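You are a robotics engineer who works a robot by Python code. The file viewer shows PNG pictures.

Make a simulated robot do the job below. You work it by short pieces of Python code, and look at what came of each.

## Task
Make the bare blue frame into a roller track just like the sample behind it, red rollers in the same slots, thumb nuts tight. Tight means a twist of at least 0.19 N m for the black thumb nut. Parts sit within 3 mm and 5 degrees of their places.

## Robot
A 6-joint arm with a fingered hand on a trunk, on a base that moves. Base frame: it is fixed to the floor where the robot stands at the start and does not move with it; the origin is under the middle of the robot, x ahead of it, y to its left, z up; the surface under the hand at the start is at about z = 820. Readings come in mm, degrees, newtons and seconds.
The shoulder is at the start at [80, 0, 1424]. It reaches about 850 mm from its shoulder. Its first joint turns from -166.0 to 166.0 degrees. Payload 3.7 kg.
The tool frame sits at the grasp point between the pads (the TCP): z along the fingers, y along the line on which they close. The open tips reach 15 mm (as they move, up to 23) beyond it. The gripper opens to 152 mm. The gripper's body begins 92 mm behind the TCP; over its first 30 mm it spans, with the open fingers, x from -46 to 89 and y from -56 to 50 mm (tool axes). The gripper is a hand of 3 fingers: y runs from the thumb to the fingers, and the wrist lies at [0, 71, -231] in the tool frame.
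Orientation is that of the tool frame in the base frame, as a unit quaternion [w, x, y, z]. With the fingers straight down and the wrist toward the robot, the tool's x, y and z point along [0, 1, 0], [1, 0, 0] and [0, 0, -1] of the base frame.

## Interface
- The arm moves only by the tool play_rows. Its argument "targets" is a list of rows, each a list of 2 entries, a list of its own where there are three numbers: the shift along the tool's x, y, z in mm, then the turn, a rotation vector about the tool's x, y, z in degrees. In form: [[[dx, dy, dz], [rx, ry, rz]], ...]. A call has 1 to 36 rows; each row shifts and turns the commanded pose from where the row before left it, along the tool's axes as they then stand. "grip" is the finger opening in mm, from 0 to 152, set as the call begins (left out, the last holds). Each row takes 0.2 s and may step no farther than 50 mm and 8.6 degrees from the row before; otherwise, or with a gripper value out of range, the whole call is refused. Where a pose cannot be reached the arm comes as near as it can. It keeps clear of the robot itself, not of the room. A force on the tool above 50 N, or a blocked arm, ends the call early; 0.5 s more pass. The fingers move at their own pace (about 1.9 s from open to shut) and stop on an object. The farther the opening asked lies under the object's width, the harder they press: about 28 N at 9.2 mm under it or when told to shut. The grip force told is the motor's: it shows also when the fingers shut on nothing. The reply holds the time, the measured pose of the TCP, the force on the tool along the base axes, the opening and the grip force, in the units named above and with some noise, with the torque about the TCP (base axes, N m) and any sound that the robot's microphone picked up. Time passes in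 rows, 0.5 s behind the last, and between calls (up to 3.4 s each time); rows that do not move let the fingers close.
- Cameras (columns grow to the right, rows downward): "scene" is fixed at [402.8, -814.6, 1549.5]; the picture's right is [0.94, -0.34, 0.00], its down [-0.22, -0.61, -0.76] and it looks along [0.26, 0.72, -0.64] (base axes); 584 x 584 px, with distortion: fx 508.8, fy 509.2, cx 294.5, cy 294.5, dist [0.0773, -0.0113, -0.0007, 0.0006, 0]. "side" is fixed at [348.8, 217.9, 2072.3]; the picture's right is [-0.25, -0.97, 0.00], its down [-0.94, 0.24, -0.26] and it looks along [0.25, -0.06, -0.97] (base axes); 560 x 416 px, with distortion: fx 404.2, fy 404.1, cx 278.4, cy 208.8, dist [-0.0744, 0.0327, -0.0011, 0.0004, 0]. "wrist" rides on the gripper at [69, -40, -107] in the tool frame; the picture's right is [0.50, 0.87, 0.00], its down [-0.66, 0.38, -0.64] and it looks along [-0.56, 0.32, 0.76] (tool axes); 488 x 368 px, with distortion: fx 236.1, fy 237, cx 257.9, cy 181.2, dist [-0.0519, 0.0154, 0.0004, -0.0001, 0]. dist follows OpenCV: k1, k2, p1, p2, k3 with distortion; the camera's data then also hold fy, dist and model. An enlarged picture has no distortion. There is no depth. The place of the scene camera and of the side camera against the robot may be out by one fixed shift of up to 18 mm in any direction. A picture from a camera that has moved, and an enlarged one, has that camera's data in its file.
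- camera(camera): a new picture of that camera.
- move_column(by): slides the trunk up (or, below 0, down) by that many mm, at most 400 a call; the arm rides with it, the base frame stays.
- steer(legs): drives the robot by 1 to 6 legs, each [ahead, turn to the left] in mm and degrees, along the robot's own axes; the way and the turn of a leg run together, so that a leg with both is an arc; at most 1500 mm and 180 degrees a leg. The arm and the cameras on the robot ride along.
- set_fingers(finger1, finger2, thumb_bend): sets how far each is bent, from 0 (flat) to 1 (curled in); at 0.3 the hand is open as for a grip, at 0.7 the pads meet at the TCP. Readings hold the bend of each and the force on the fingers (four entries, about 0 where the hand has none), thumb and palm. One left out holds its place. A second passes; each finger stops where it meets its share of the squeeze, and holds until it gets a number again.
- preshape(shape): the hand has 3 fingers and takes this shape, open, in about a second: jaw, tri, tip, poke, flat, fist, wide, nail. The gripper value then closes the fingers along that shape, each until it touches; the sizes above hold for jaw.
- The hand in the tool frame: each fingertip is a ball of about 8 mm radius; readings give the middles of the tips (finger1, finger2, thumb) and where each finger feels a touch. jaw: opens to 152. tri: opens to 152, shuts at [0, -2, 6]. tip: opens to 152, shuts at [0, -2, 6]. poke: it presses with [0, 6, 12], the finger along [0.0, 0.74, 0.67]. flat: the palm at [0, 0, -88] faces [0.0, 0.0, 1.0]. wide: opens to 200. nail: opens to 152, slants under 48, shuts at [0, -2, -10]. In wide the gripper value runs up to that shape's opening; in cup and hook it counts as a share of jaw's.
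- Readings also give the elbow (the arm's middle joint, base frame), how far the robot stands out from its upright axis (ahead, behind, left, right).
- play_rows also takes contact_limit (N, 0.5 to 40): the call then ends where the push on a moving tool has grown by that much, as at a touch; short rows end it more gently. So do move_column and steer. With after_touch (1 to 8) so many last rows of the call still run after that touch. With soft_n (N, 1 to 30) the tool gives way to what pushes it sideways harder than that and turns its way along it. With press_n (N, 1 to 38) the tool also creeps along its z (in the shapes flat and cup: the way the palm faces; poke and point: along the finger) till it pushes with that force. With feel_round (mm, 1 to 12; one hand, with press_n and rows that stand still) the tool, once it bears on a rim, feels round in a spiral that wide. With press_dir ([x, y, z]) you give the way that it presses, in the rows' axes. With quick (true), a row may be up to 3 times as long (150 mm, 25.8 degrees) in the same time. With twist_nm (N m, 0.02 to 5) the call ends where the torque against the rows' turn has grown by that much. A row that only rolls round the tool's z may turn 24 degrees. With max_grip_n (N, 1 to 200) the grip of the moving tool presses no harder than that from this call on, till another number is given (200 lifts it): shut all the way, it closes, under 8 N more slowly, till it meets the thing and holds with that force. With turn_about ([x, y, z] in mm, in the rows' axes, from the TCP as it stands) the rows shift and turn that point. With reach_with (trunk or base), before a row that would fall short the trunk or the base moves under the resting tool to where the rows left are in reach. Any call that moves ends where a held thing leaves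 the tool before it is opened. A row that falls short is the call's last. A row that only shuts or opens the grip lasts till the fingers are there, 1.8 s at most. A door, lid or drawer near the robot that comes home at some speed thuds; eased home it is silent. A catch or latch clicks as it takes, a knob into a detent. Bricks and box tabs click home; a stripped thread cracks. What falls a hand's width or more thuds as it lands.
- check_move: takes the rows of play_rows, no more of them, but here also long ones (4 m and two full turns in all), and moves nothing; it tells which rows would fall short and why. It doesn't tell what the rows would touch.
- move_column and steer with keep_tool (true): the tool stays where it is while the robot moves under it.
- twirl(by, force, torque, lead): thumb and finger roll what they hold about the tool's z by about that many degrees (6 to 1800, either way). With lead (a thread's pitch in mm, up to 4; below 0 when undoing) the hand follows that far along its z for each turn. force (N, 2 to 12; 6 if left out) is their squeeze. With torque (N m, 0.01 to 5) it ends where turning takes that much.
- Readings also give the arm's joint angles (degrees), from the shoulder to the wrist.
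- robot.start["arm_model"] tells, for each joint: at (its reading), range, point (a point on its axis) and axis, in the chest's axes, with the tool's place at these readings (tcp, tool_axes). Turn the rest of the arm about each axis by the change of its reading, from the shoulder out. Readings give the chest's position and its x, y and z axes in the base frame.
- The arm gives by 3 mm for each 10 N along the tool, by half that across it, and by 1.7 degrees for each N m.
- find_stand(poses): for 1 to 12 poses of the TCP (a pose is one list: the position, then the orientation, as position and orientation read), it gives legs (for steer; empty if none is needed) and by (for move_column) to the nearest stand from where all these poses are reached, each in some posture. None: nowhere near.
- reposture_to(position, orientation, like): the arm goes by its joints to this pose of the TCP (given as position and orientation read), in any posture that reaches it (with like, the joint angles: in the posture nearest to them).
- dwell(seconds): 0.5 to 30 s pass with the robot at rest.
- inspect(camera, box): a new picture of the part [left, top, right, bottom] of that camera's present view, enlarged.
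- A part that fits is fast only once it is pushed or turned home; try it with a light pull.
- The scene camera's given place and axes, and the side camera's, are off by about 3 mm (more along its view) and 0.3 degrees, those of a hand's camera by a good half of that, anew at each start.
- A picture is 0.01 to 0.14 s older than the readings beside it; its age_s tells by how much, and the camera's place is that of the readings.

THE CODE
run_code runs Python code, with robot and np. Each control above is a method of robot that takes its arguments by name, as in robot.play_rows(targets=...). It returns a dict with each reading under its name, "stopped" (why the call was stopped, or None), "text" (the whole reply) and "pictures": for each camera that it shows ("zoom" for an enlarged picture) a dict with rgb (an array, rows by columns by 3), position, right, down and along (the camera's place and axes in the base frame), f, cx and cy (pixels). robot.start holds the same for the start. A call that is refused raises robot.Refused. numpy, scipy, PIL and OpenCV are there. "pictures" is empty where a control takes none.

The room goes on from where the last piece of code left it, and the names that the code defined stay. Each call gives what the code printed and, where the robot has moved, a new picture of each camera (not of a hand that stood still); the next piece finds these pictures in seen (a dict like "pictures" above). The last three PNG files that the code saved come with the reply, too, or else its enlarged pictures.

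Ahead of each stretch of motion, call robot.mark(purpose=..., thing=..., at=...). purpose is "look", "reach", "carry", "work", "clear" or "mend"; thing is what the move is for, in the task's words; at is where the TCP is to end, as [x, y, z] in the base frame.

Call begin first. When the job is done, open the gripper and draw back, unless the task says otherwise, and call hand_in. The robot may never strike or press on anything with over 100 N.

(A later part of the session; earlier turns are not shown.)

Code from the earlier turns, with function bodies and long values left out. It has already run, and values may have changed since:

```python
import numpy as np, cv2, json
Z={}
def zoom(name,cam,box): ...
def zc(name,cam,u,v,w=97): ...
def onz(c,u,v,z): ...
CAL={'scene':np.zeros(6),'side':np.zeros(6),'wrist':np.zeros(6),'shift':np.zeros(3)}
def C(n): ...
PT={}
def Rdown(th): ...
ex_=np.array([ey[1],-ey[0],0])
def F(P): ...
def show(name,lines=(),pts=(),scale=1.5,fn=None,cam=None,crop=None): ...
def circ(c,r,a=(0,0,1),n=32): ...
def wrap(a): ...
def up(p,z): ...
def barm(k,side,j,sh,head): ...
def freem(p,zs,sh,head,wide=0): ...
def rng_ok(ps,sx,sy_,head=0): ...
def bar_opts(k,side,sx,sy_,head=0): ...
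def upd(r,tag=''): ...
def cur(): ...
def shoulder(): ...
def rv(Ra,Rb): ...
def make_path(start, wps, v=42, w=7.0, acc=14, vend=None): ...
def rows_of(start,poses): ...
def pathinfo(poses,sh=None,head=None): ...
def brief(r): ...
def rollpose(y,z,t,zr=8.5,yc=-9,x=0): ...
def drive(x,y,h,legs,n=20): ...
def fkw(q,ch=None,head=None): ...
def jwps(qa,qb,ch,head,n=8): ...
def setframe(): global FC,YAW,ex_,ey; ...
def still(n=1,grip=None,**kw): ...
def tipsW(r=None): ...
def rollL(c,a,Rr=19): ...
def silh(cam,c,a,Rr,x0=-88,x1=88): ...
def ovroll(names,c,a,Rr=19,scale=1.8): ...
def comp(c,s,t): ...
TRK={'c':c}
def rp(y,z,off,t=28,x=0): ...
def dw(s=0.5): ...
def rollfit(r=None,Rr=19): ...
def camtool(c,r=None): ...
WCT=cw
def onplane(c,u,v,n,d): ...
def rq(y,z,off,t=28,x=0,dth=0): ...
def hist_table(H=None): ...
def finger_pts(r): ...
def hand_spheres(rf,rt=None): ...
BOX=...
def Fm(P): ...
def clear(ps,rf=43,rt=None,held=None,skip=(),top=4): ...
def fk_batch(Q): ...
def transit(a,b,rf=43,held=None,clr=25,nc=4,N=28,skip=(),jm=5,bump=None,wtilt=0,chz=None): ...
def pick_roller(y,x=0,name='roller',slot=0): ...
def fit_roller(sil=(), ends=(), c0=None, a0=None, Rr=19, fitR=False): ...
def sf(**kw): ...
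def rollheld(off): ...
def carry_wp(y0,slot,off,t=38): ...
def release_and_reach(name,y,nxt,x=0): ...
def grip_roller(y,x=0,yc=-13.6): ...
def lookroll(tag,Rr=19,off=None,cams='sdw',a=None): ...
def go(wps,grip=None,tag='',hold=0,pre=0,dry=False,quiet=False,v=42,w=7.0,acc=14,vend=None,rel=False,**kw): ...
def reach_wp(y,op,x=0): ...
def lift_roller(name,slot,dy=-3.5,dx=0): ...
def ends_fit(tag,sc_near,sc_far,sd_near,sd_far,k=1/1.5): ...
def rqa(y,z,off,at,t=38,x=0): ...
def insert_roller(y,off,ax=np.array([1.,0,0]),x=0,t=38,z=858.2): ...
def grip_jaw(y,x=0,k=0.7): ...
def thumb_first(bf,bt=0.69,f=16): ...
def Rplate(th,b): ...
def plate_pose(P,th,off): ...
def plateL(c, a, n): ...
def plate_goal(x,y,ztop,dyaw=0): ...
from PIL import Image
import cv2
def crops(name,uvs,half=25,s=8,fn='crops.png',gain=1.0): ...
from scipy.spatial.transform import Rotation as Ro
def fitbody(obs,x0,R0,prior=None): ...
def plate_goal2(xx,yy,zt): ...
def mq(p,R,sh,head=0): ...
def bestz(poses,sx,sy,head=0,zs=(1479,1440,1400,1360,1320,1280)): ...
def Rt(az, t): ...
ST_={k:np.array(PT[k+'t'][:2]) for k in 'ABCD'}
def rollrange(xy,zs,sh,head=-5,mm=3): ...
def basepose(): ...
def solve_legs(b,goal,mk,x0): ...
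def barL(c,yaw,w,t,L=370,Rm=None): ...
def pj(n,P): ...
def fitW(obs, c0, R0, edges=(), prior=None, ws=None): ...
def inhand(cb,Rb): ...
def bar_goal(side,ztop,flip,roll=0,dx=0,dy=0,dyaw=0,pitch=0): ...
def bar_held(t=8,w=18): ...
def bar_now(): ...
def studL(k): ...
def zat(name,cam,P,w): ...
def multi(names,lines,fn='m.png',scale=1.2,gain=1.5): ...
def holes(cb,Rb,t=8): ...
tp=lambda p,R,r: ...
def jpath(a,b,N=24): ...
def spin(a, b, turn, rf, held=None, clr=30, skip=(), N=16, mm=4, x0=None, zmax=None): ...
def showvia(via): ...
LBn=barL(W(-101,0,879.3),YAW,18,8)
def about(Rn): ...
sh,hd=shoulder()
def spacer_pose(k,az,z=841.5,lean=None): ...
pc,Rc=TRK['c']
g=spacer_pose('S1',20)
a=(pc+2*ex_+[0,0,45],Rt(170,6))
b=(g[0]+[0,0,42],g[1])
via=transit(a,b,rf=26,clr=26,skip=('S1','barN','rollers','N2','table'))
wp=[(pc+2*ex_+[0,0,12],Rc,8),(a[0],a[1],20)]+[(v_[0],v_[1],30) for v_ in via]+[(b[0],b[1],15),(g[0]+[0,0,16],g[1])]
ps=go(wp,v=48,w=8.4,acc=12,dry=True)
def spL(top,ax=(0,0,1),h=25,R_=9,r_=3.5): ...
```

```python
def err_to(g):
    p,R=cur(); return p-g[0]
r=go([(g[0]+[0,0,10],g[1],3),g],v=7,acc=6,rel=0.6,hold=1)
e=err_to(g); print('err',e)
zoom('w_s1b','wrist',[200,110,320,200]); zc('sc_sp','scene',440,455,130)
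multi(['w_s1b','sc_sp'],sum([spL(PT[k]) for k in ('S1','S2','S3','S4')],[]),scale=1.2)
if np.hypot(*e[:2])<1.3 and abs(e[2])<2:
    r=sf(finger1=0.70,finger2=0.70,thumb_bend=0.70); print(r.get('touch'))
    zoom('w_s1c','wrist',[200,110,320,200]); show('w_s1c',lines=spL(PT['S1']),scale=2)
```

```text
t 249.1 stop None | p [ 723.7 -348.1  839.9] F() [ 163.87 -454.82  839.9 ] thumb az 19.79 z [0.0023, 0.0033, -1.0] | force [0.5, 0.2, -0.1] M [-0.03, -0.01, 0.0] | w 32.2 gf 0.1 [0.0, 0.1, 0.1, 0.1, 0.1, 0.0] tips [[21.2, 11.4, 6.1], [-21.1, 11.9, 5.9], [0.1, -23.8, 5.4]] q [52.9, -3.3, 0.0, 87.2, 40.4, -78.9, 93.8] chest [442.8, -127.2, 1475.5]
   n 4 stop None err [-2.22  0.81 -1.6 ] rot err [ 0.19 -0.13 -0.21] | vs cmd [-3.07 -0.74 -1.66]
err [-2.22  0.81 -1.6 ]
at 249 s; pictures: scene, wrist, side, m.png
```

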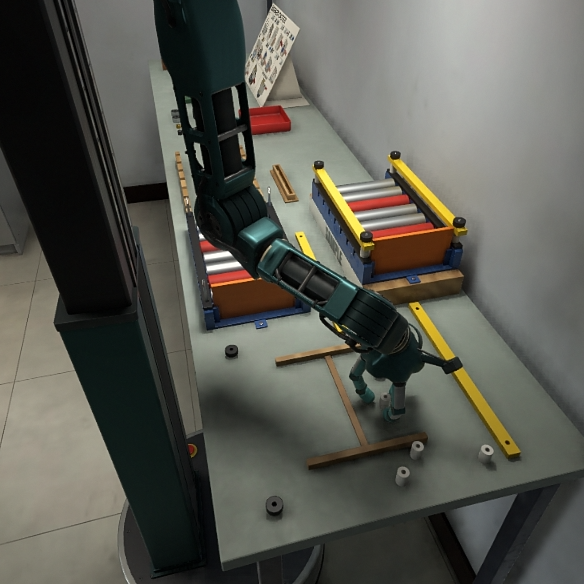

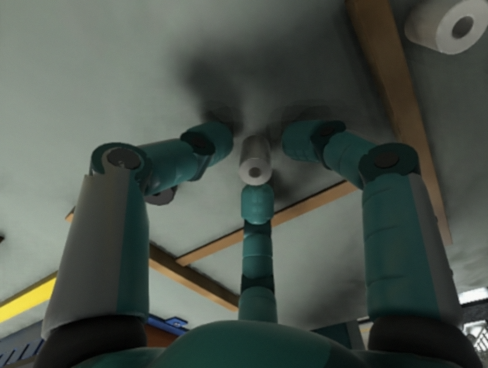

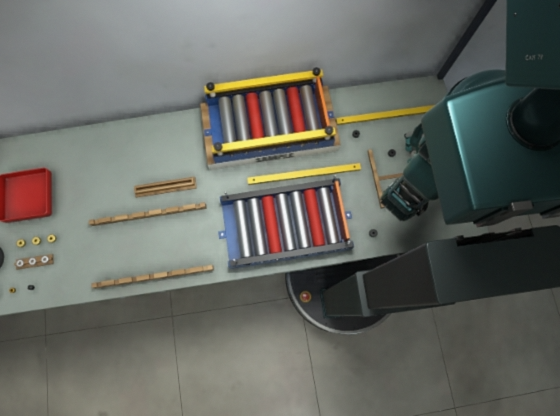

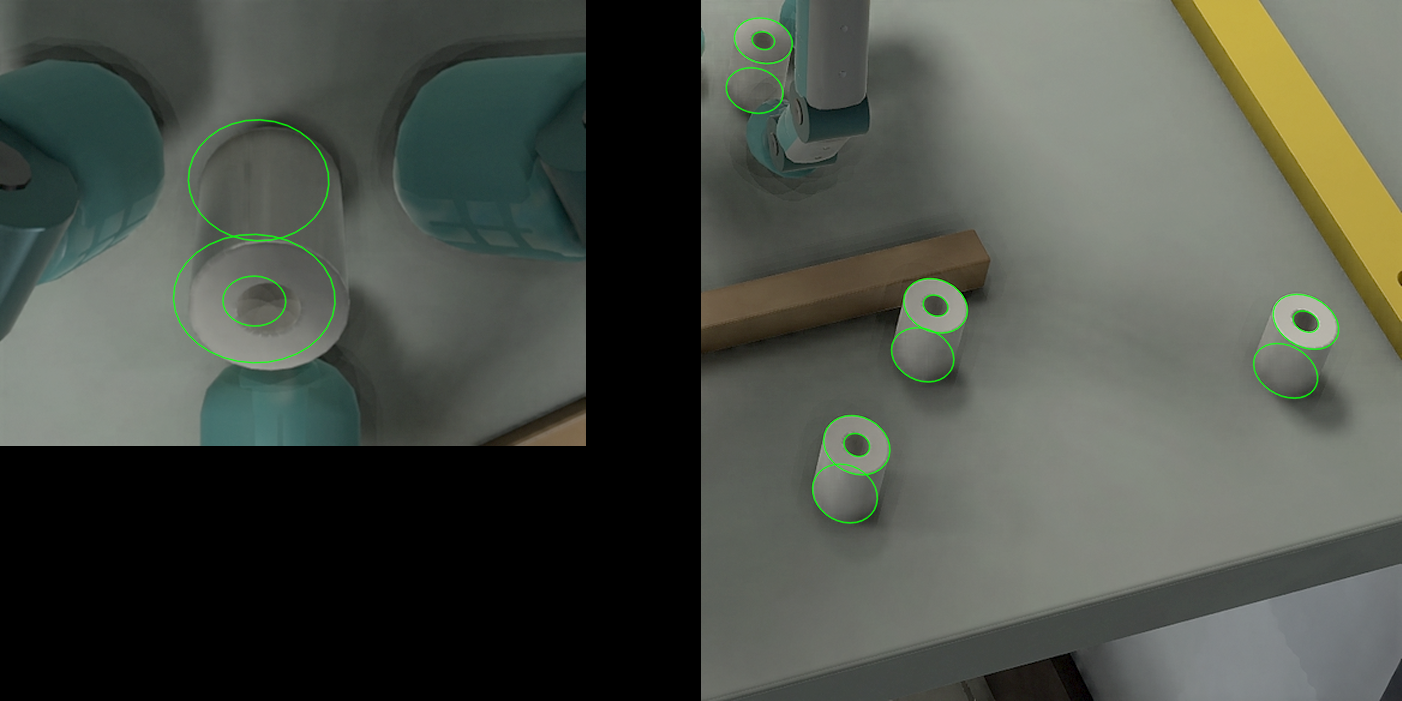

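```python
print(Z['w_s1b'].keys()); print({k:v for k,v in Z['w_s1b'].items() if k!='rgb'})
rr=robot.inspect(camera='wrist',box=[200,110,320,200]); print({k:v for k,v in rr.items() if k not in('pictures','text')}); print({k:v for k,v in rr['pictures']['zoom'].items() if k!='rgb'})
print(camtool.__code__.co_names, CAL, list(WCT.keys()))
for i in range(3):
    rr=robot.inspect(camera='wrist',box=[200,110,320,200]); print(rr.get('position'),rr['pictures']['zoom']['position'],rr['pictures']['zoom']['along'])
```

```text
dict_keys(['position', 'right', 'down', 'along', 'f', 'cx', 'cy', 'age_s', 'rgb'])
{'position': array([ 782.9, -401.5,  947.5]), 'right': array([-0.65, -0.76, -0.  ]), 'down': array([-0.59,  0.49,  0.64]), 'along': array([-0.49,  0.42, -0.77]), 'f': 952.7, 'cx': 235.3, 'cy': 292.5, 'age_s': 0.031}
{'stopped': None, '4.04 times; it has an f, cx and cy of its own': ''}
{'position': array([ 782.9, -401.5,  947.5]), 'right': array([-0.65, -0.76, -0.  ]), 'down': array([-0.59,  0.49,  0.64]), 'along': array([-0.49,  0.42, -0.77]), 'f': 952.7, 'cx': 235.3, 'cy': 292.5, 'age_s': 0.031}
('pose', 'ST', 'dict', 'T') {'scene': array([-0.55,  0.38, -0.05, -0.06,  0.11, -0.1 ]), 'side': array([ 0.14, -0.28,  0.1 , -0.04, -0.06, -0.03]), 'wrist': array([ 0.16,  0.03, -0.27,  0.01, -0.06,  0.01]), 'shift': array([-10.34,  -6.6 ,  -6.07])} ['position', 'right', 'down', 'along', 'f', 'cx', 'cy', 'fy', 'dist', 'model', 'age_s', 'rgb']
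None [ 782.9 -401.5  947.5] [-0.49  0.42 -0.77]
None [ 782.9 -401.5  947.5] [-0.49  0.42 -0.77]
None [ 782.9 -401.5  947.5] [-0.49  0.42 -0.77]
at 249 s; pictures: 436_zoom.png, 437_zoom.png, 438_zoom.png
```

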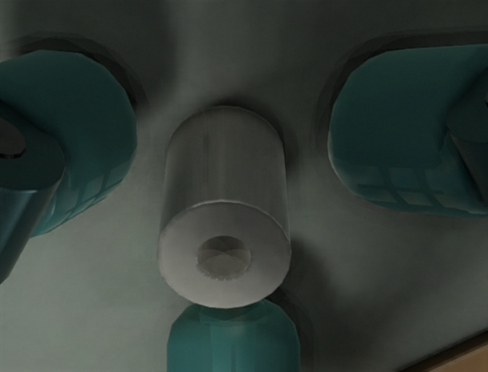

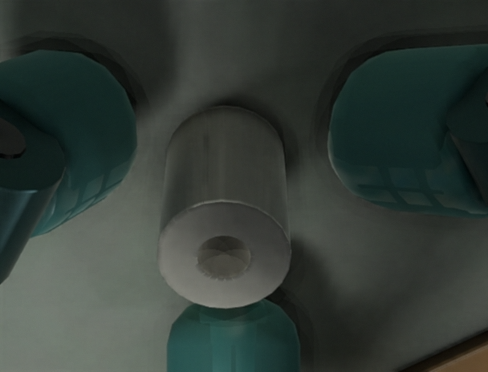

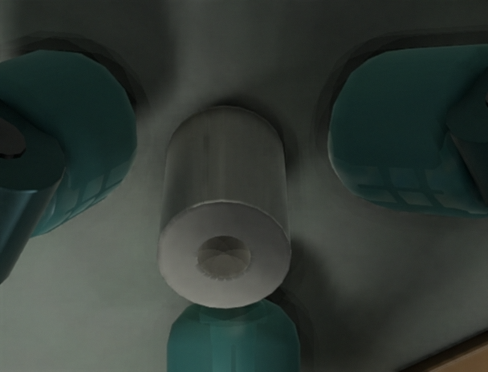

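```python
ct=camtool(C('w_s1b')); print({k:np.round(ct[k],3) for k in ('position','right','down','along')}); print({k:np.round(WCT[k],3) for k in ('position','right','down','along')})
def TC(name):
    z=Z[name]; d={k:np.array(WCT[k],float) for k in ('position','right','down','along')}
    d.update(f=z['f'],cx=z['cx'],cy=z['cy'],rgb=z['rgb']); return d
def pjt(name,P):
    c_=TC(name); q=np.array(P,float)-c_['position']; return np.stack([c_['cx']+c_['f']*(q@c_['right'])/(q@c_['along']),c_['cy']+c_['f']*(q@c_['down'])/(q@c_['along'])],-1)
def tz(name,u,v,z):
    c_=TC(name); d=c_['along']+(u-c_['cx'])/c_['f']*c_['right']+(v-c_['cy'])/c_['f']*c_['down']; return c_['position']+d*(z-c_['position'][2])/d[2]
def showt(name,lines,scale=2,gain=1.5,fn=None):
    im=cv2.resize(np.array(Z[name]['rgb']),None,fx=scale,fy=scale,interpolation=cv2.INTER_CUBIC); im=(255*(im/255.)**(1/gain)).astype(np.uint8).copy()
    for l in lines:
        uv=(pjt(name,l)+0.5)*scale-0.5
        cv2.polylines(im,[np.round(uv*16).astype(np.int32)],False,(0,255,0),1,cv2.LINE_AA,4)
    Image.fromarray(im).save(fn or f'ot_{name}.png')
p,R=cur(); zt=p[2]-846.5
print(tz('w_s1b',224.5,254,zt), R.T@(PT['S1']-p))
showt('w_s1b',spL([0,0,zt],(0,0,-1)))
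```

```text
{'position': array([  70.25,  -37.91, -107.86]), 'right': array([ 0.5 ,  0.87, -0.  ]), 'down': array([-0.66,  0.38, -0.64]), 'along': array([-0.56,  0.32,  0.77])}
{'position': array([  71.07,  -40.12, -108.46]), 'right': array([ 0.5 ,  0.86, -0.  ]), 'down': array([-0.66,  0.38, -0.64]), 'along': array([-0.56,  0.33,  0.77])}
[ 2.16 -1.56 -6.6 ] [ 1.5  -1.83 -6.6 ]
at 249 s; pictures: ot_w_s1b.png
```

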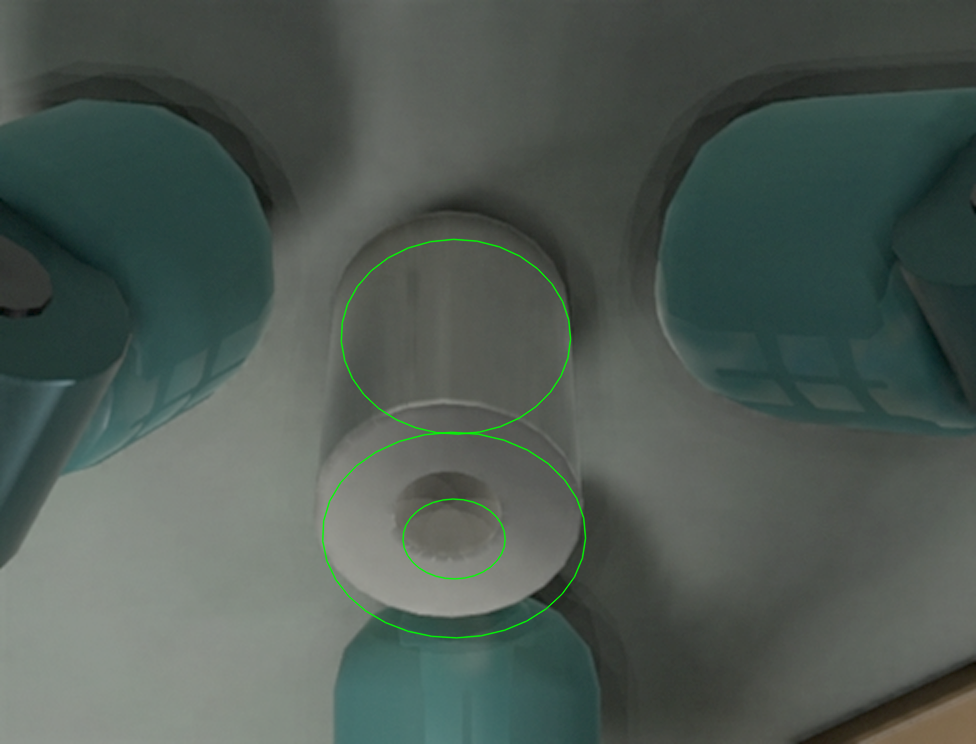

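```python
pc,Rc=TRK['c']
r=go([(pc+Rc@np.array([1.6,-1.7,0])+[0,0,1.0],Rc)],v=6,acc=6,hold=1)
zoom('w_s1c','wrist',[200,110,320,200]); p,R=cur(); print(R.T@(PT['S1']-p)); showt('w_s1c',spL([0,0,p[2]-846.5],(0,0,-1)),scale=1.5)
e=err_to(g)
if np.hypot(*e[:2])<1.8:
    r=sf(finger1=0.70,finger2=0.70,thumb_bend=0.70); print(r.get('touch'))
    zoom('w_s1d','wrist',[200,110,320,200]); showt('w_s1d',spL([0,0,cur()[0][2]-846.5],(0,0,-1)),scale=2)
```

```text
t 249.6 stop None | p [ 724.4 -350.8  841. ] F() [ 164.81 -457.44  841.  ] thumb az 19.79 z [0.0023, 0.0033, -1.0] | force [-0.9, -0.1, 0.8] M [-0.01, -0.01, 0.0] | w 32.2 gf 0.1 [0.0, 0.0, 0.1, 0.0, 0.0, 0.1] tips [[21.2, 11.4, 6.1], [-21.1, 11.9, 5.9], [0.1, -23.8, 5.4]] q [52.8, -2.9, 0.0, 87.0, 40.4, -79.0, 94.0] chest [442.8, -127.3, 1475.5]
   n 2 stop None err [-4.51 -2.53 -1.56] rot err [ 0.3  -0.21 -0.33] | vs cmd [-4.51 -2.53 -1.56]
[-1.28 -2.09 -5.49]
at 250 s; pictures: scene, wrist, side, ot_w_s1c.png
```

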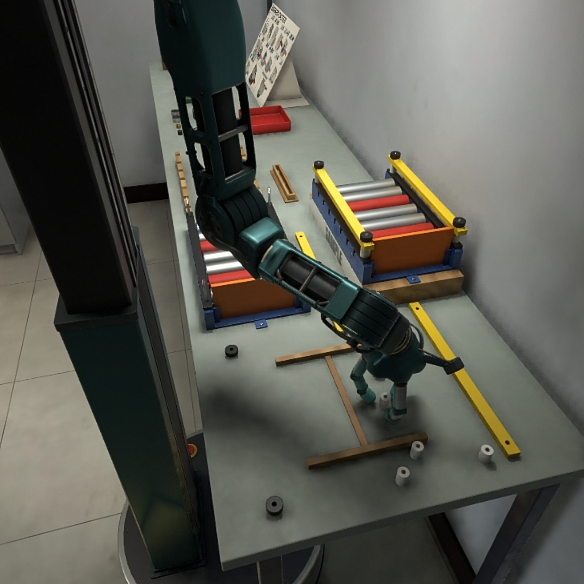

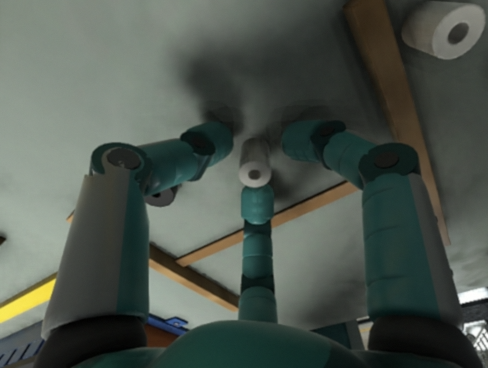

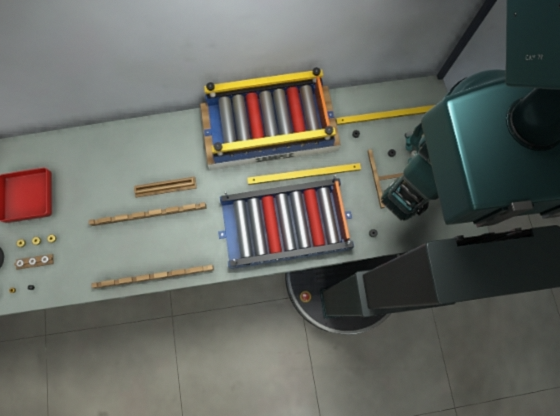

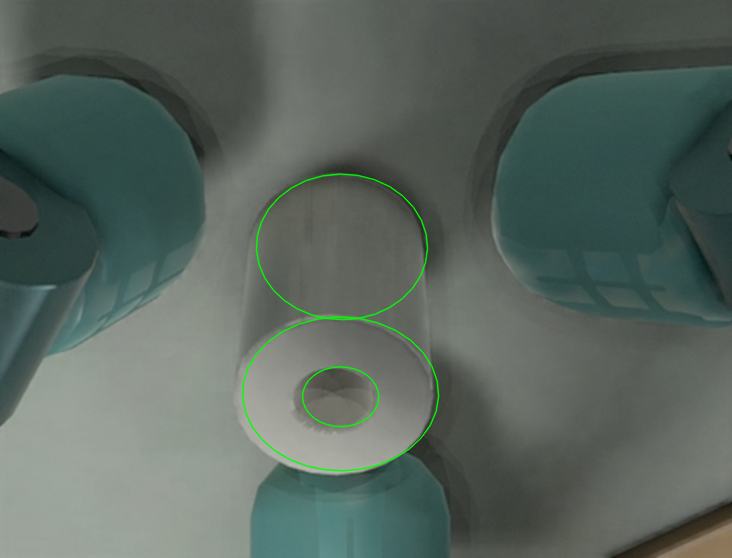

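```python
r=sf(finger1=0.70,finger2=0.70,thumb_bend=0.70); print(r.get('touch'))
zoom('w_s1d','wrist',[200,110,320,200]); showt('w_s1d',spL([0,0,cur()[0][2]-846.5],(0,0,-1)),scale=2)
```

```text
t 250.9 stop None | p [ 725.7 -350.9  842.8] F() [ 166.11 -457.42  842.8 ] thumb az 19.79 z [0.0023, 0.0033, -1.0] | force [0.8, 1.0, 2.4] M [0.02, -0.03, -0.01] | w 6.7 gf 5.3 [2.5, 3.4, 0.1, 0.0, 5.7, 0.0] tips [[14.6, 7.7, 8.9], [-15.9, 8.8, 10.3], [0.3, -8.1, 5.7]] q [52.7, -2.9, 0.0, 87.2, 40.4, -79.1, 94.1] chest [442.7, -127.0, 1475.6]
   touch [[7.4, 6.2, 9.3], [-10.5, 7.0, 8.8], [-1.7, -3.6, 6.9]] bend [0.65, 0.63, 0.7]
[[7.4, 6.2, 9.3], [-10.5, 7.0, 8.8], [-1.7, -3.6, 6.9]]
at 251 s; pictures: scene, wrist, side, ot_w_s1d.png
```

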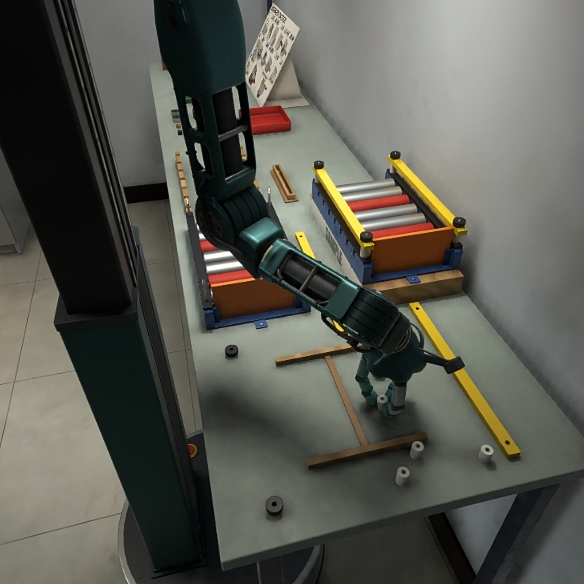

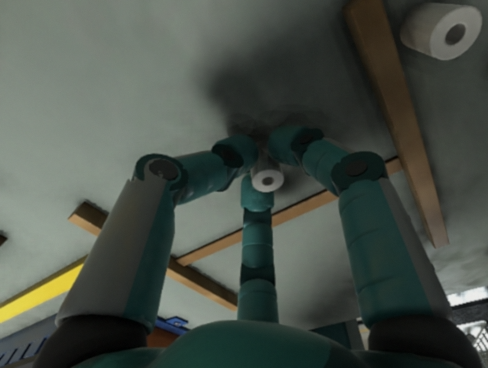

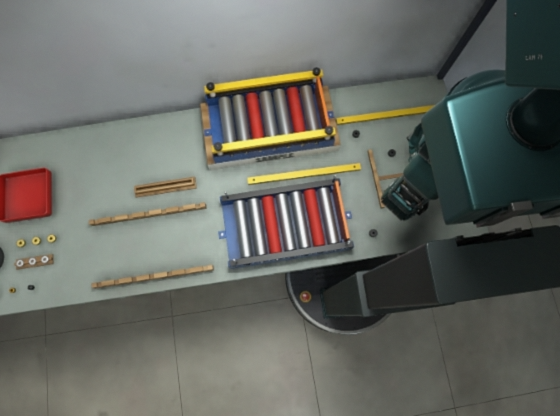

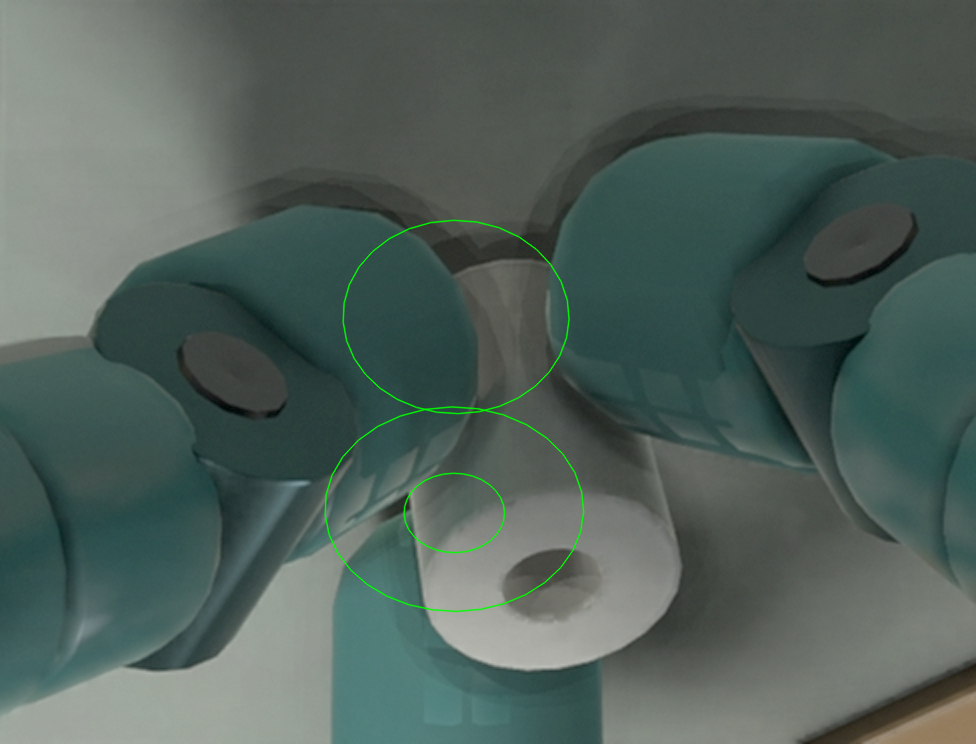

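```python
pc,Rc=TRK['c']
robot.mark(purpose='mend',thing='white spacer',at=[round(float(v),1) for v in cur()[0]+Rc@np.array([-0.5,4,0])])
r=go([(pc+Rc@np.array([-0.8,4.0,0]),Rc)],grip=32,pre=1,v=6,acc=6,hold=1)
zoom('w_s1e','wrist',[200,110,320,200]); p,R=cur(); showt('w_s1e',spL([0,0,p[2]-846.5],(0,0,-1)),scale=2)
zat('sc_s1e','scene',PT['S1'],50); show('sc_s1e',lines=spL(PT['S1']),scale=1)
```

```text
t 252.2 stop None | p [ 722.3 -350.9  841.1] F() [ 162.73 -457.73  841.1 ] thumb az 19.79 z [0.0023, 0.0033, -1.0] | force [-0.2, 0.5, 0.4] M [-0.02, 0.01, 0.03] | w 31.7 gf 0.0 [0.1, 0.1, 0.1, 0.0, 0.1, 0.0] tips [[22.9, 12.0, 5.6], [-21.9, 13.0, 7.1], [0.5, -24.3, 6.0]] q [53.3, -3.2, 0.0, 87.3, 40.4, -79.3, 93.6] chest [442.9, -127.3, 1475.5]
   n 4 stop None err [-2.58 -2.   -1.47] rot err [ 0.3  -0.21 -0.33] | vs cmd [-2.58 -2.   -1.47]
at 252 s; pictures: scene, wrist, side, ot_w_s1e.png, ov_sc_s1e.png
```

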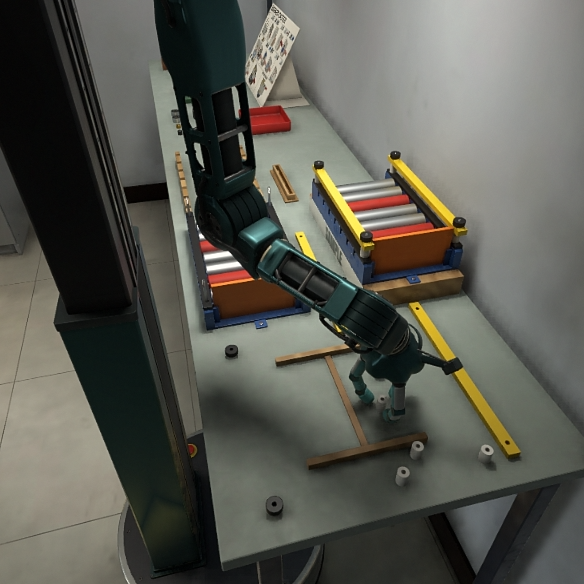

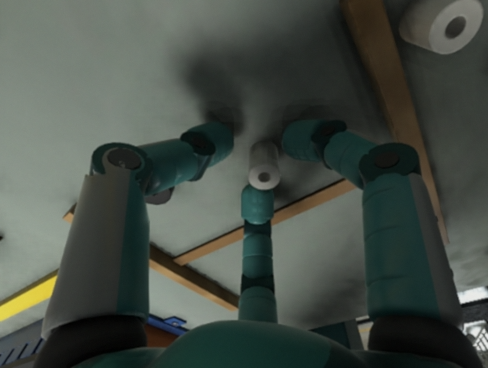

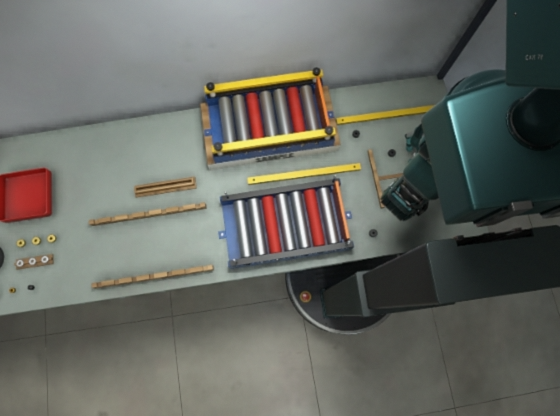

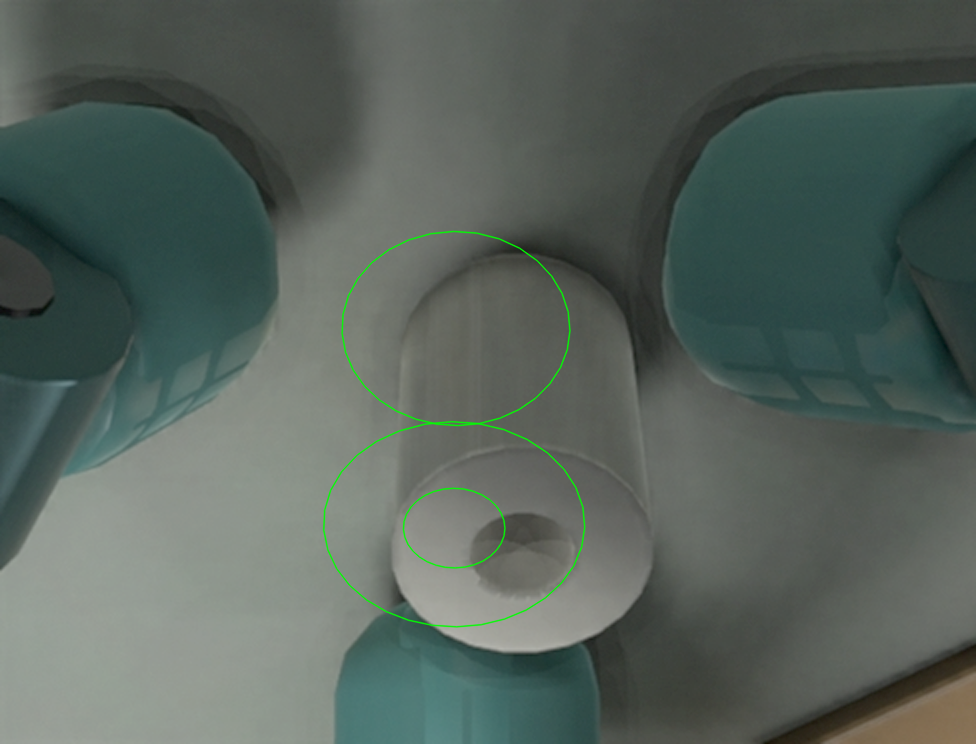

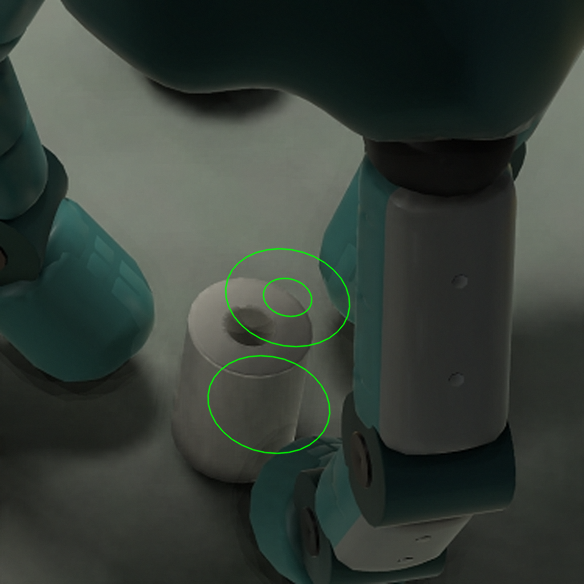

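```python
WCT['position']=np.array(WCT['position'],float)-0.7*np.array(WCT['right'],float)
p,R=cur(); Ps=onz(C('sc_s1e'),249,326,846.5); q1=R.T@(Ps-p); q2=tz('w_s1e',261.5,275,p[2]-846.5); print(Ps,q1,q2)
PT['S1']=Ps
pc,Rc=TRK['c']
q=(q1+2*q2)/3
r=go([(pc+Rc@np.array([q[0],q[1]-0.5,0])+[0,0,1.0],Rc)],v=6,acc=6,hold=1)
zoom('w_s1f','wrist',[200,110,320,200]); p,R=cur(); print(R.T@(Ps-p)); showt('w_s1f',spL([0,0,p[2]-846.5],(0,0,-1)),scale=2)
```

```text
[ 718.21 -351.8   846.5 ] [-0.55  4.14 -5.41] [ 0.38  4.58 -5.4 ]
t 252.9 stop None | p [ 719.1 -352.1  841.5] F() [ 159.65 -459.22  841.5 ] thumb az 19.79 z [0.0023, 0.0033, -1.0] | force [0.2, -0.4, 0.6] M [-0.03, -0.01, -0.03] | w 31.5 gf 0.0 [0.0, 0.0, 0.0, 0.0, 0.1, 0.0] tips [[21.1, 12.5, 6.1], [-21.9, 13.0, 7.1], [0.5, -24.3, 6.0]] q [54.1, -3.2, 0.0, 87.5, 40.4, -80.0, 93.1] chest [442.8, -127.2, 1475.5]
   n 3 stop None err [-2.11 -1.78 -2.07] rot err [ 0.3  -0.21 -0.33] | vs cmd [-2.11 -1.78 -2.07]
[-0.6   0.72 -5.  ]
at 253 s; pictures: scene, wrist, side, ot_w_s1f.png
```

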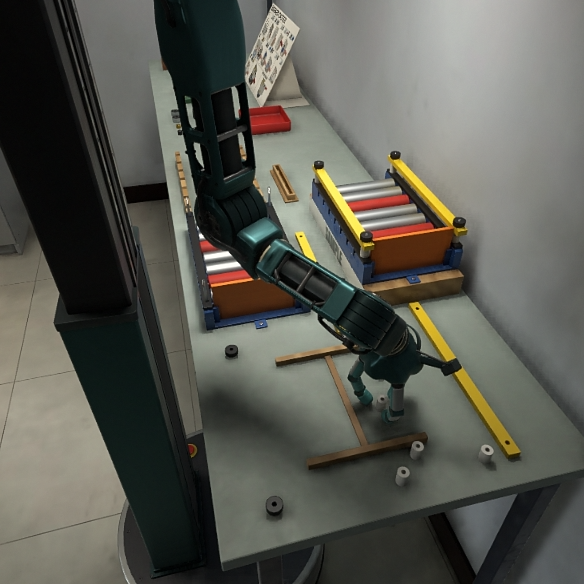

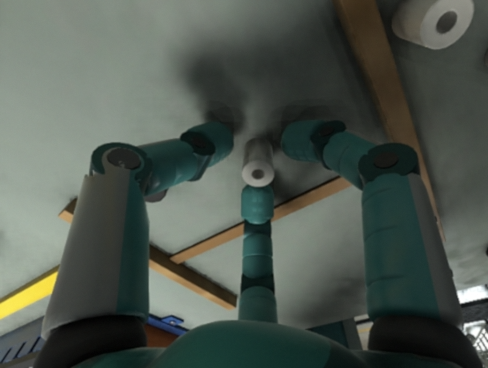

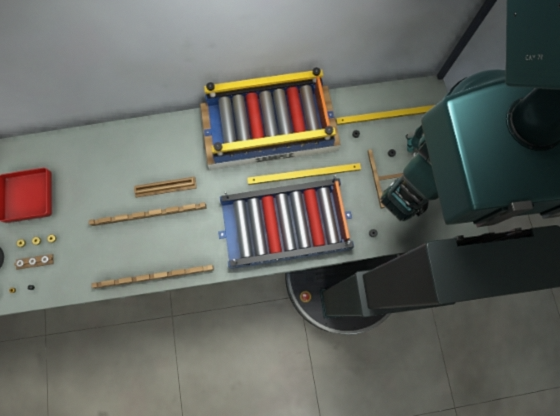

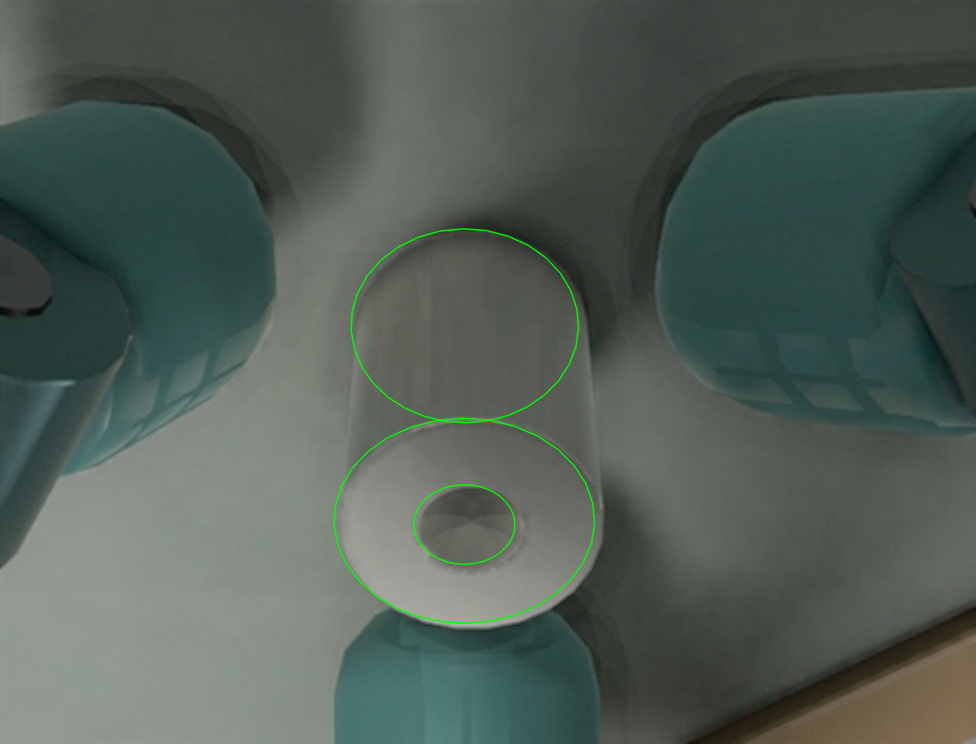

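```python
r=sf(finger1=0.70,finger2=0.70,thumb_bend=0.665); print(r.get('touch'))
zoom('w_s1g','wrist',[200,110,320,200]); showt('w_s1g',spL([0,0,cur()[0][2]-846.5],(0,0,-1)),scale=2)
zat('sc_s1g','scene',PT['S1'],50); show('sc_s1g',lines=spL(PT['S1']),scale=1)
```

```text
t 254.2 stop None | p [ 719.2 -352.4  841.8] F() [ 159.78 -459.51  841.8 ] thumb az 19.79 z [0.0023, 0.0033, -1.0] | force [-0.1, 0.7, 0.7] M [0.03, 0.0, 0.01] | w 11.8 gf 3.5 [2.7, 2.8, 0.1, 0.0, 1.5, 0.0] tips [[12.0, 6.7, 9.7], [-12.2, 7.2, 8.1], [0.3, -17.0, 7.6]] q [54.1, -3.2, 0.0, 87.5, 40.4, -80.0, 93.2] chest [442.7, -127.2, 1475.5]
   touch [[6.7, 1.9, 9.0], [-7.8, 3.6, 9.1], [0.1, -10.2, 7.5]] bend [0.66, 0.66, 0.66]
[[6.7, 1.9, 9.0], [-7.8, 3.6, 9.1], [0.1, -10.2, 7.5]]
at 254 s; pictures: scene, wrist, side, ot_w_s1g.png, ov_sc_s1g.png
```

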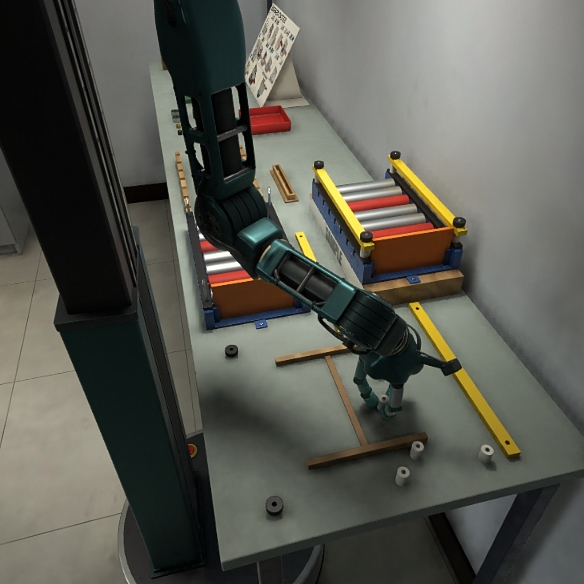

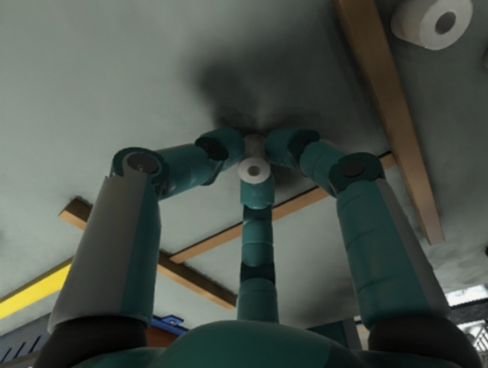

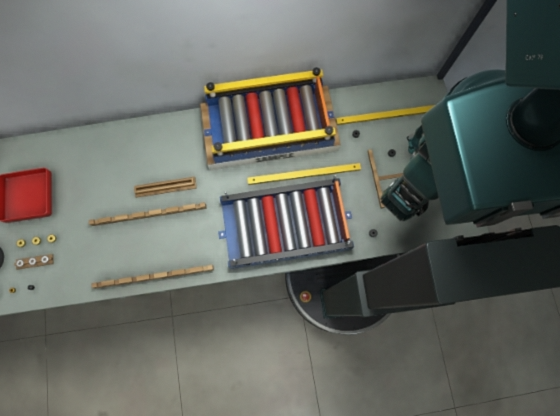

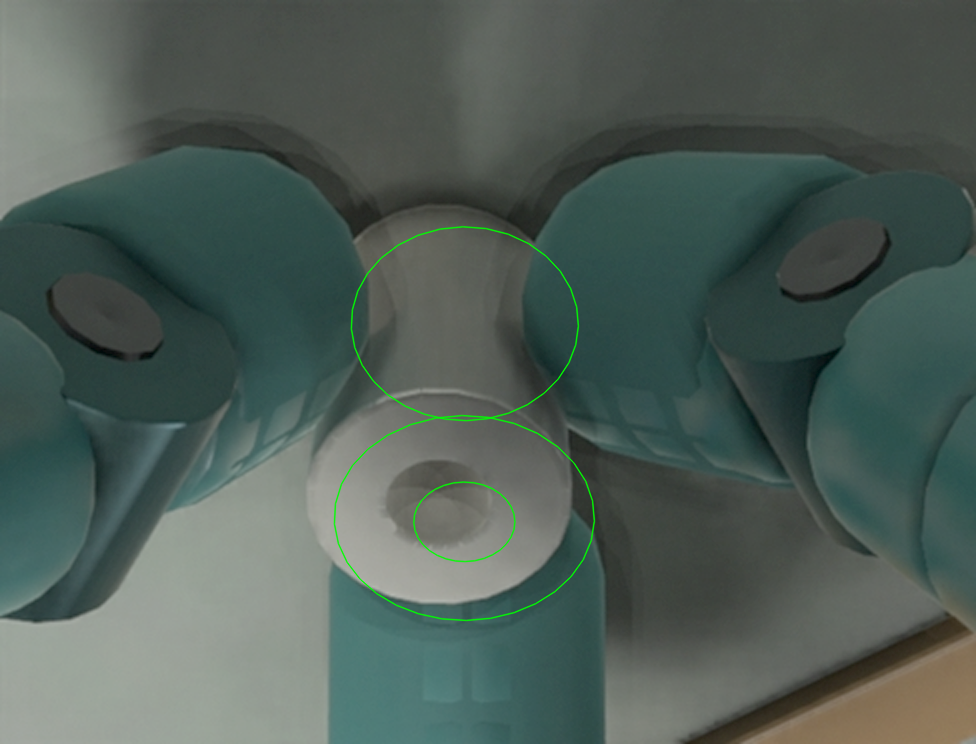

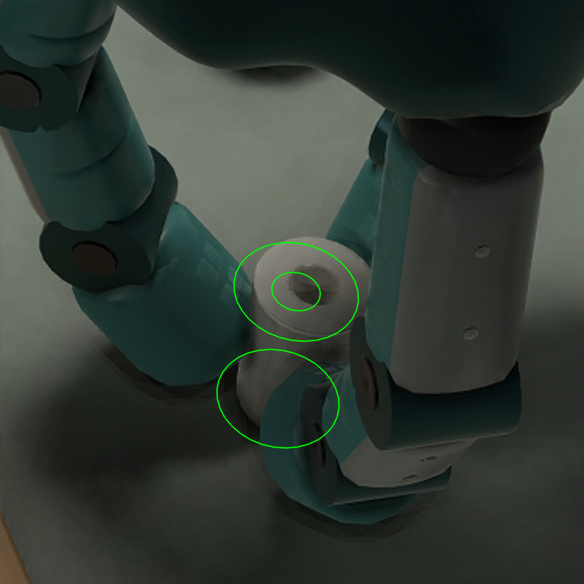

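```python
SO=np.array([0.3,-1.8,20.3])  # middle of the spacer's lower face in the tool
def sp_goal(k,az,zb,R=None):
    R=Rdown(az) if R is None else R
    return np.r_[ST_[k],zb]-R@SO,R
heldS=np.array([[0,-2,12,9.],[0,-2,16,9]])
BOX.pop('S1',None)
def carry_plan(g,hp=heldS,up0=35,up1=14,rf=15,clr=22,skip=()):
    pc,Rc=TRK['c']
    a=(pc+[0,0,up0],Rc); b=(g[0]+[0,0,up1],g[1])
    via=transit(a,b,rf=rf,held=hp,clr=clr,skip=skip)
    return [(a[0],a[1],20)]+[(v_[0],v_[1],30) for v_ in via]+[(b[0],b[1],10),g]
g=sp_goal('A',165,936.6)
wp=carry_plan(g,skip=('studA','N2'))
ps=go(wp,v=46,w=8.4,acc=10,dry=True); print(clear(ps[2:-3],rf=15,held=heldS,top=6))
for p_,R_ in ps: print(np.round(p_),np.round(R_[:,2],2),round(mq(p_,R_,*shoulder())[0],1))
```

```text
n=23 margin 4.9 at row 11 q=[ -28.  -17.    0.  130.   29. -110.  118.] maxstep 11
every row is in reach
fingertips at the last pose, as now bent (base frame): [[498.0, -28.0, 948.0], [491.0, -51.0, 949.0], [471.0, -33.0, 950.0]]
[('studA', (18.9, 17, 42)), ('studB', (21.3, 9, 42)), ('plate', (28.8, 17, 42)), ('table', (38.4, 0, 42)), ('N2', (38.5, 1, 42)), ('sampleTop', (46.7, 6, 37))]
[ 721. -350.  852.] [-0. -0. -1.] 18.5
[ 721. -349.  870.] [-0. -0. -1.] 18.5
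[ 720. -331.  885.] [-0.02 -0.01 -1.  ] 18.5
[ 719. -304.  895.] [-0.05 -0.03 -1.  ] 18.6
[ 719. -273.  907.] [-0.08 -0.05 -1.  ] 17.2
[ 719. -242.  920.] [-0.11 -0.07 -0.99] 13.9
[ 717. -212.  932.] [-0.13 -0.1  -0.99] 11.1
[ 715. -180.  944.] [-0.15 -0.13 -0.98] 8.9
[ 710. -148.  954.] [-0.15 -0.17 -0.97] 7.1
[ 701. -116.  962.] [-0.14 -0.2  -0.97] 5.8
[687. -86. 968.] [-0.12 -0.23 -0.97] 5.2
[670. -60. 973.] [-0.09 -0.25 -0.96] 4.9
[649. -40. 975.] [-0.06 -0.26 -0.96] 5.0
[627. -26. 977.] [-0.03 -0.25 -0.97] 5.1
[605. -19. 977.] [-0.01 -0.24 -0.97] 5.3
[583. -16. 976.] [ 0.01 -0.21 -0.98] 5.6
[562. -17. 975.] [ 0.02 -0.18 -0.98] 6.0
[542. -20. 973.] [ 0.03 -0.14 -0.99] 6.4
[522. -25. 972.] [ 0.02 -0.09 -1.  ] 7.1
[506. -30. 972.] [ 0.02 -0.05 -1.  ] 8.8
[494. -34. 971.] [ 0.01 -0.02 -1.  ] 8.5
[488. -36. 965.] [ 0. -0. -1.] 9.7
[488. -36. 957.] [ 0.  0. -1.] 11.3
at 254 s; pictures: scene, wrist, side
```

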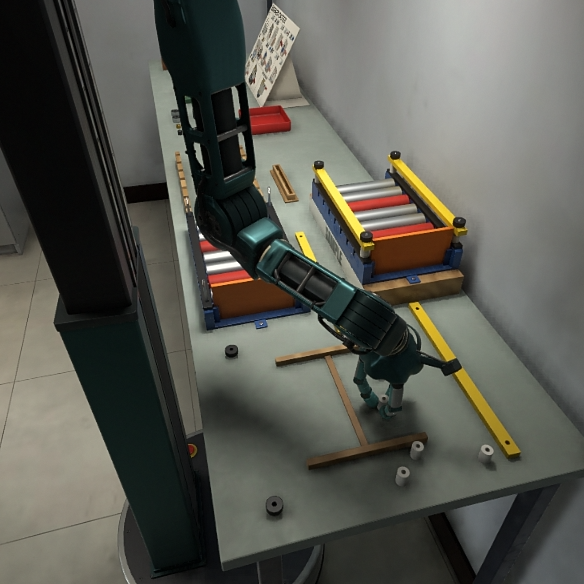

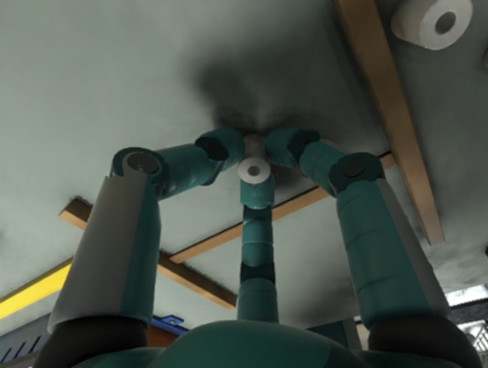

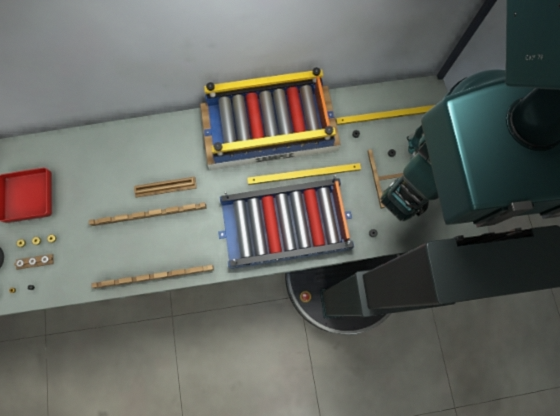

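```python
robot.mark(purpose='carry',thing='white spacer',at=[round(float(v),1) for v in g[0]-[0,0,57]])
r=go(wp,v=46,w=8.4,acc=10,hold=1); print(r.get('touch'))
def look_stud(k,tag,lines,w=36):
    zoom('w_'+tag,'wrist',[200,95,320,185]); zat('sc_'+tag,'scene',np.array(PT[k+'t'])+[0,0,8],w); zat('sd_'+tag,'side',np.array(PT[k+'t'])+[0,0,8],w+10)
    multi(['w_'+tag,'sc_'+tag,'sd_'+tag],lines+studL(k),scale=1.1,gain=1.4)
p,R=cur(); print(F(p+R@SO))
look_stud('A','sA1',spL(p+R@SO-25*R[:,2],-R[:,2]))
```

```text
t 259.2 stop None | p [487.6 -37.9 957.8] F() [ -99.57 -167.47  957.8 ] thumb az 164.31 z [0.0044, 0.0008, -1.0] | force [0.7, -0.3, -0.3] M [0.01, 0.0, 0.0] | w 11.2 gf 5.6 [3.4, 3.5, 0.1, 0.1, 3.7, 0.1] tips [[12.4, 6.5, 8.6], [-12.2, 7.2, 8.1], [0.5, -16.8, 4.8]] q [-75.5, -37.0, 0.0, 135.9, 40.4, -100.8, 90.9] chest [442.8, -127.1, 1475.5]
   n 24 stop None err [-0.49 -1.53  0.9 ] rot err [ 0.05 -0.25 -0.69] | vs cmd [-0.49 -1.53  0.9 ]
[[7.6, 2.1, 8.1], [-6.3, 2.7, 8.0], [-0.1, -10.3, 6.2]]
[-101.2  -166.83  937.49]
at 259 s; pictures: scene, wrist, side, m.png
```

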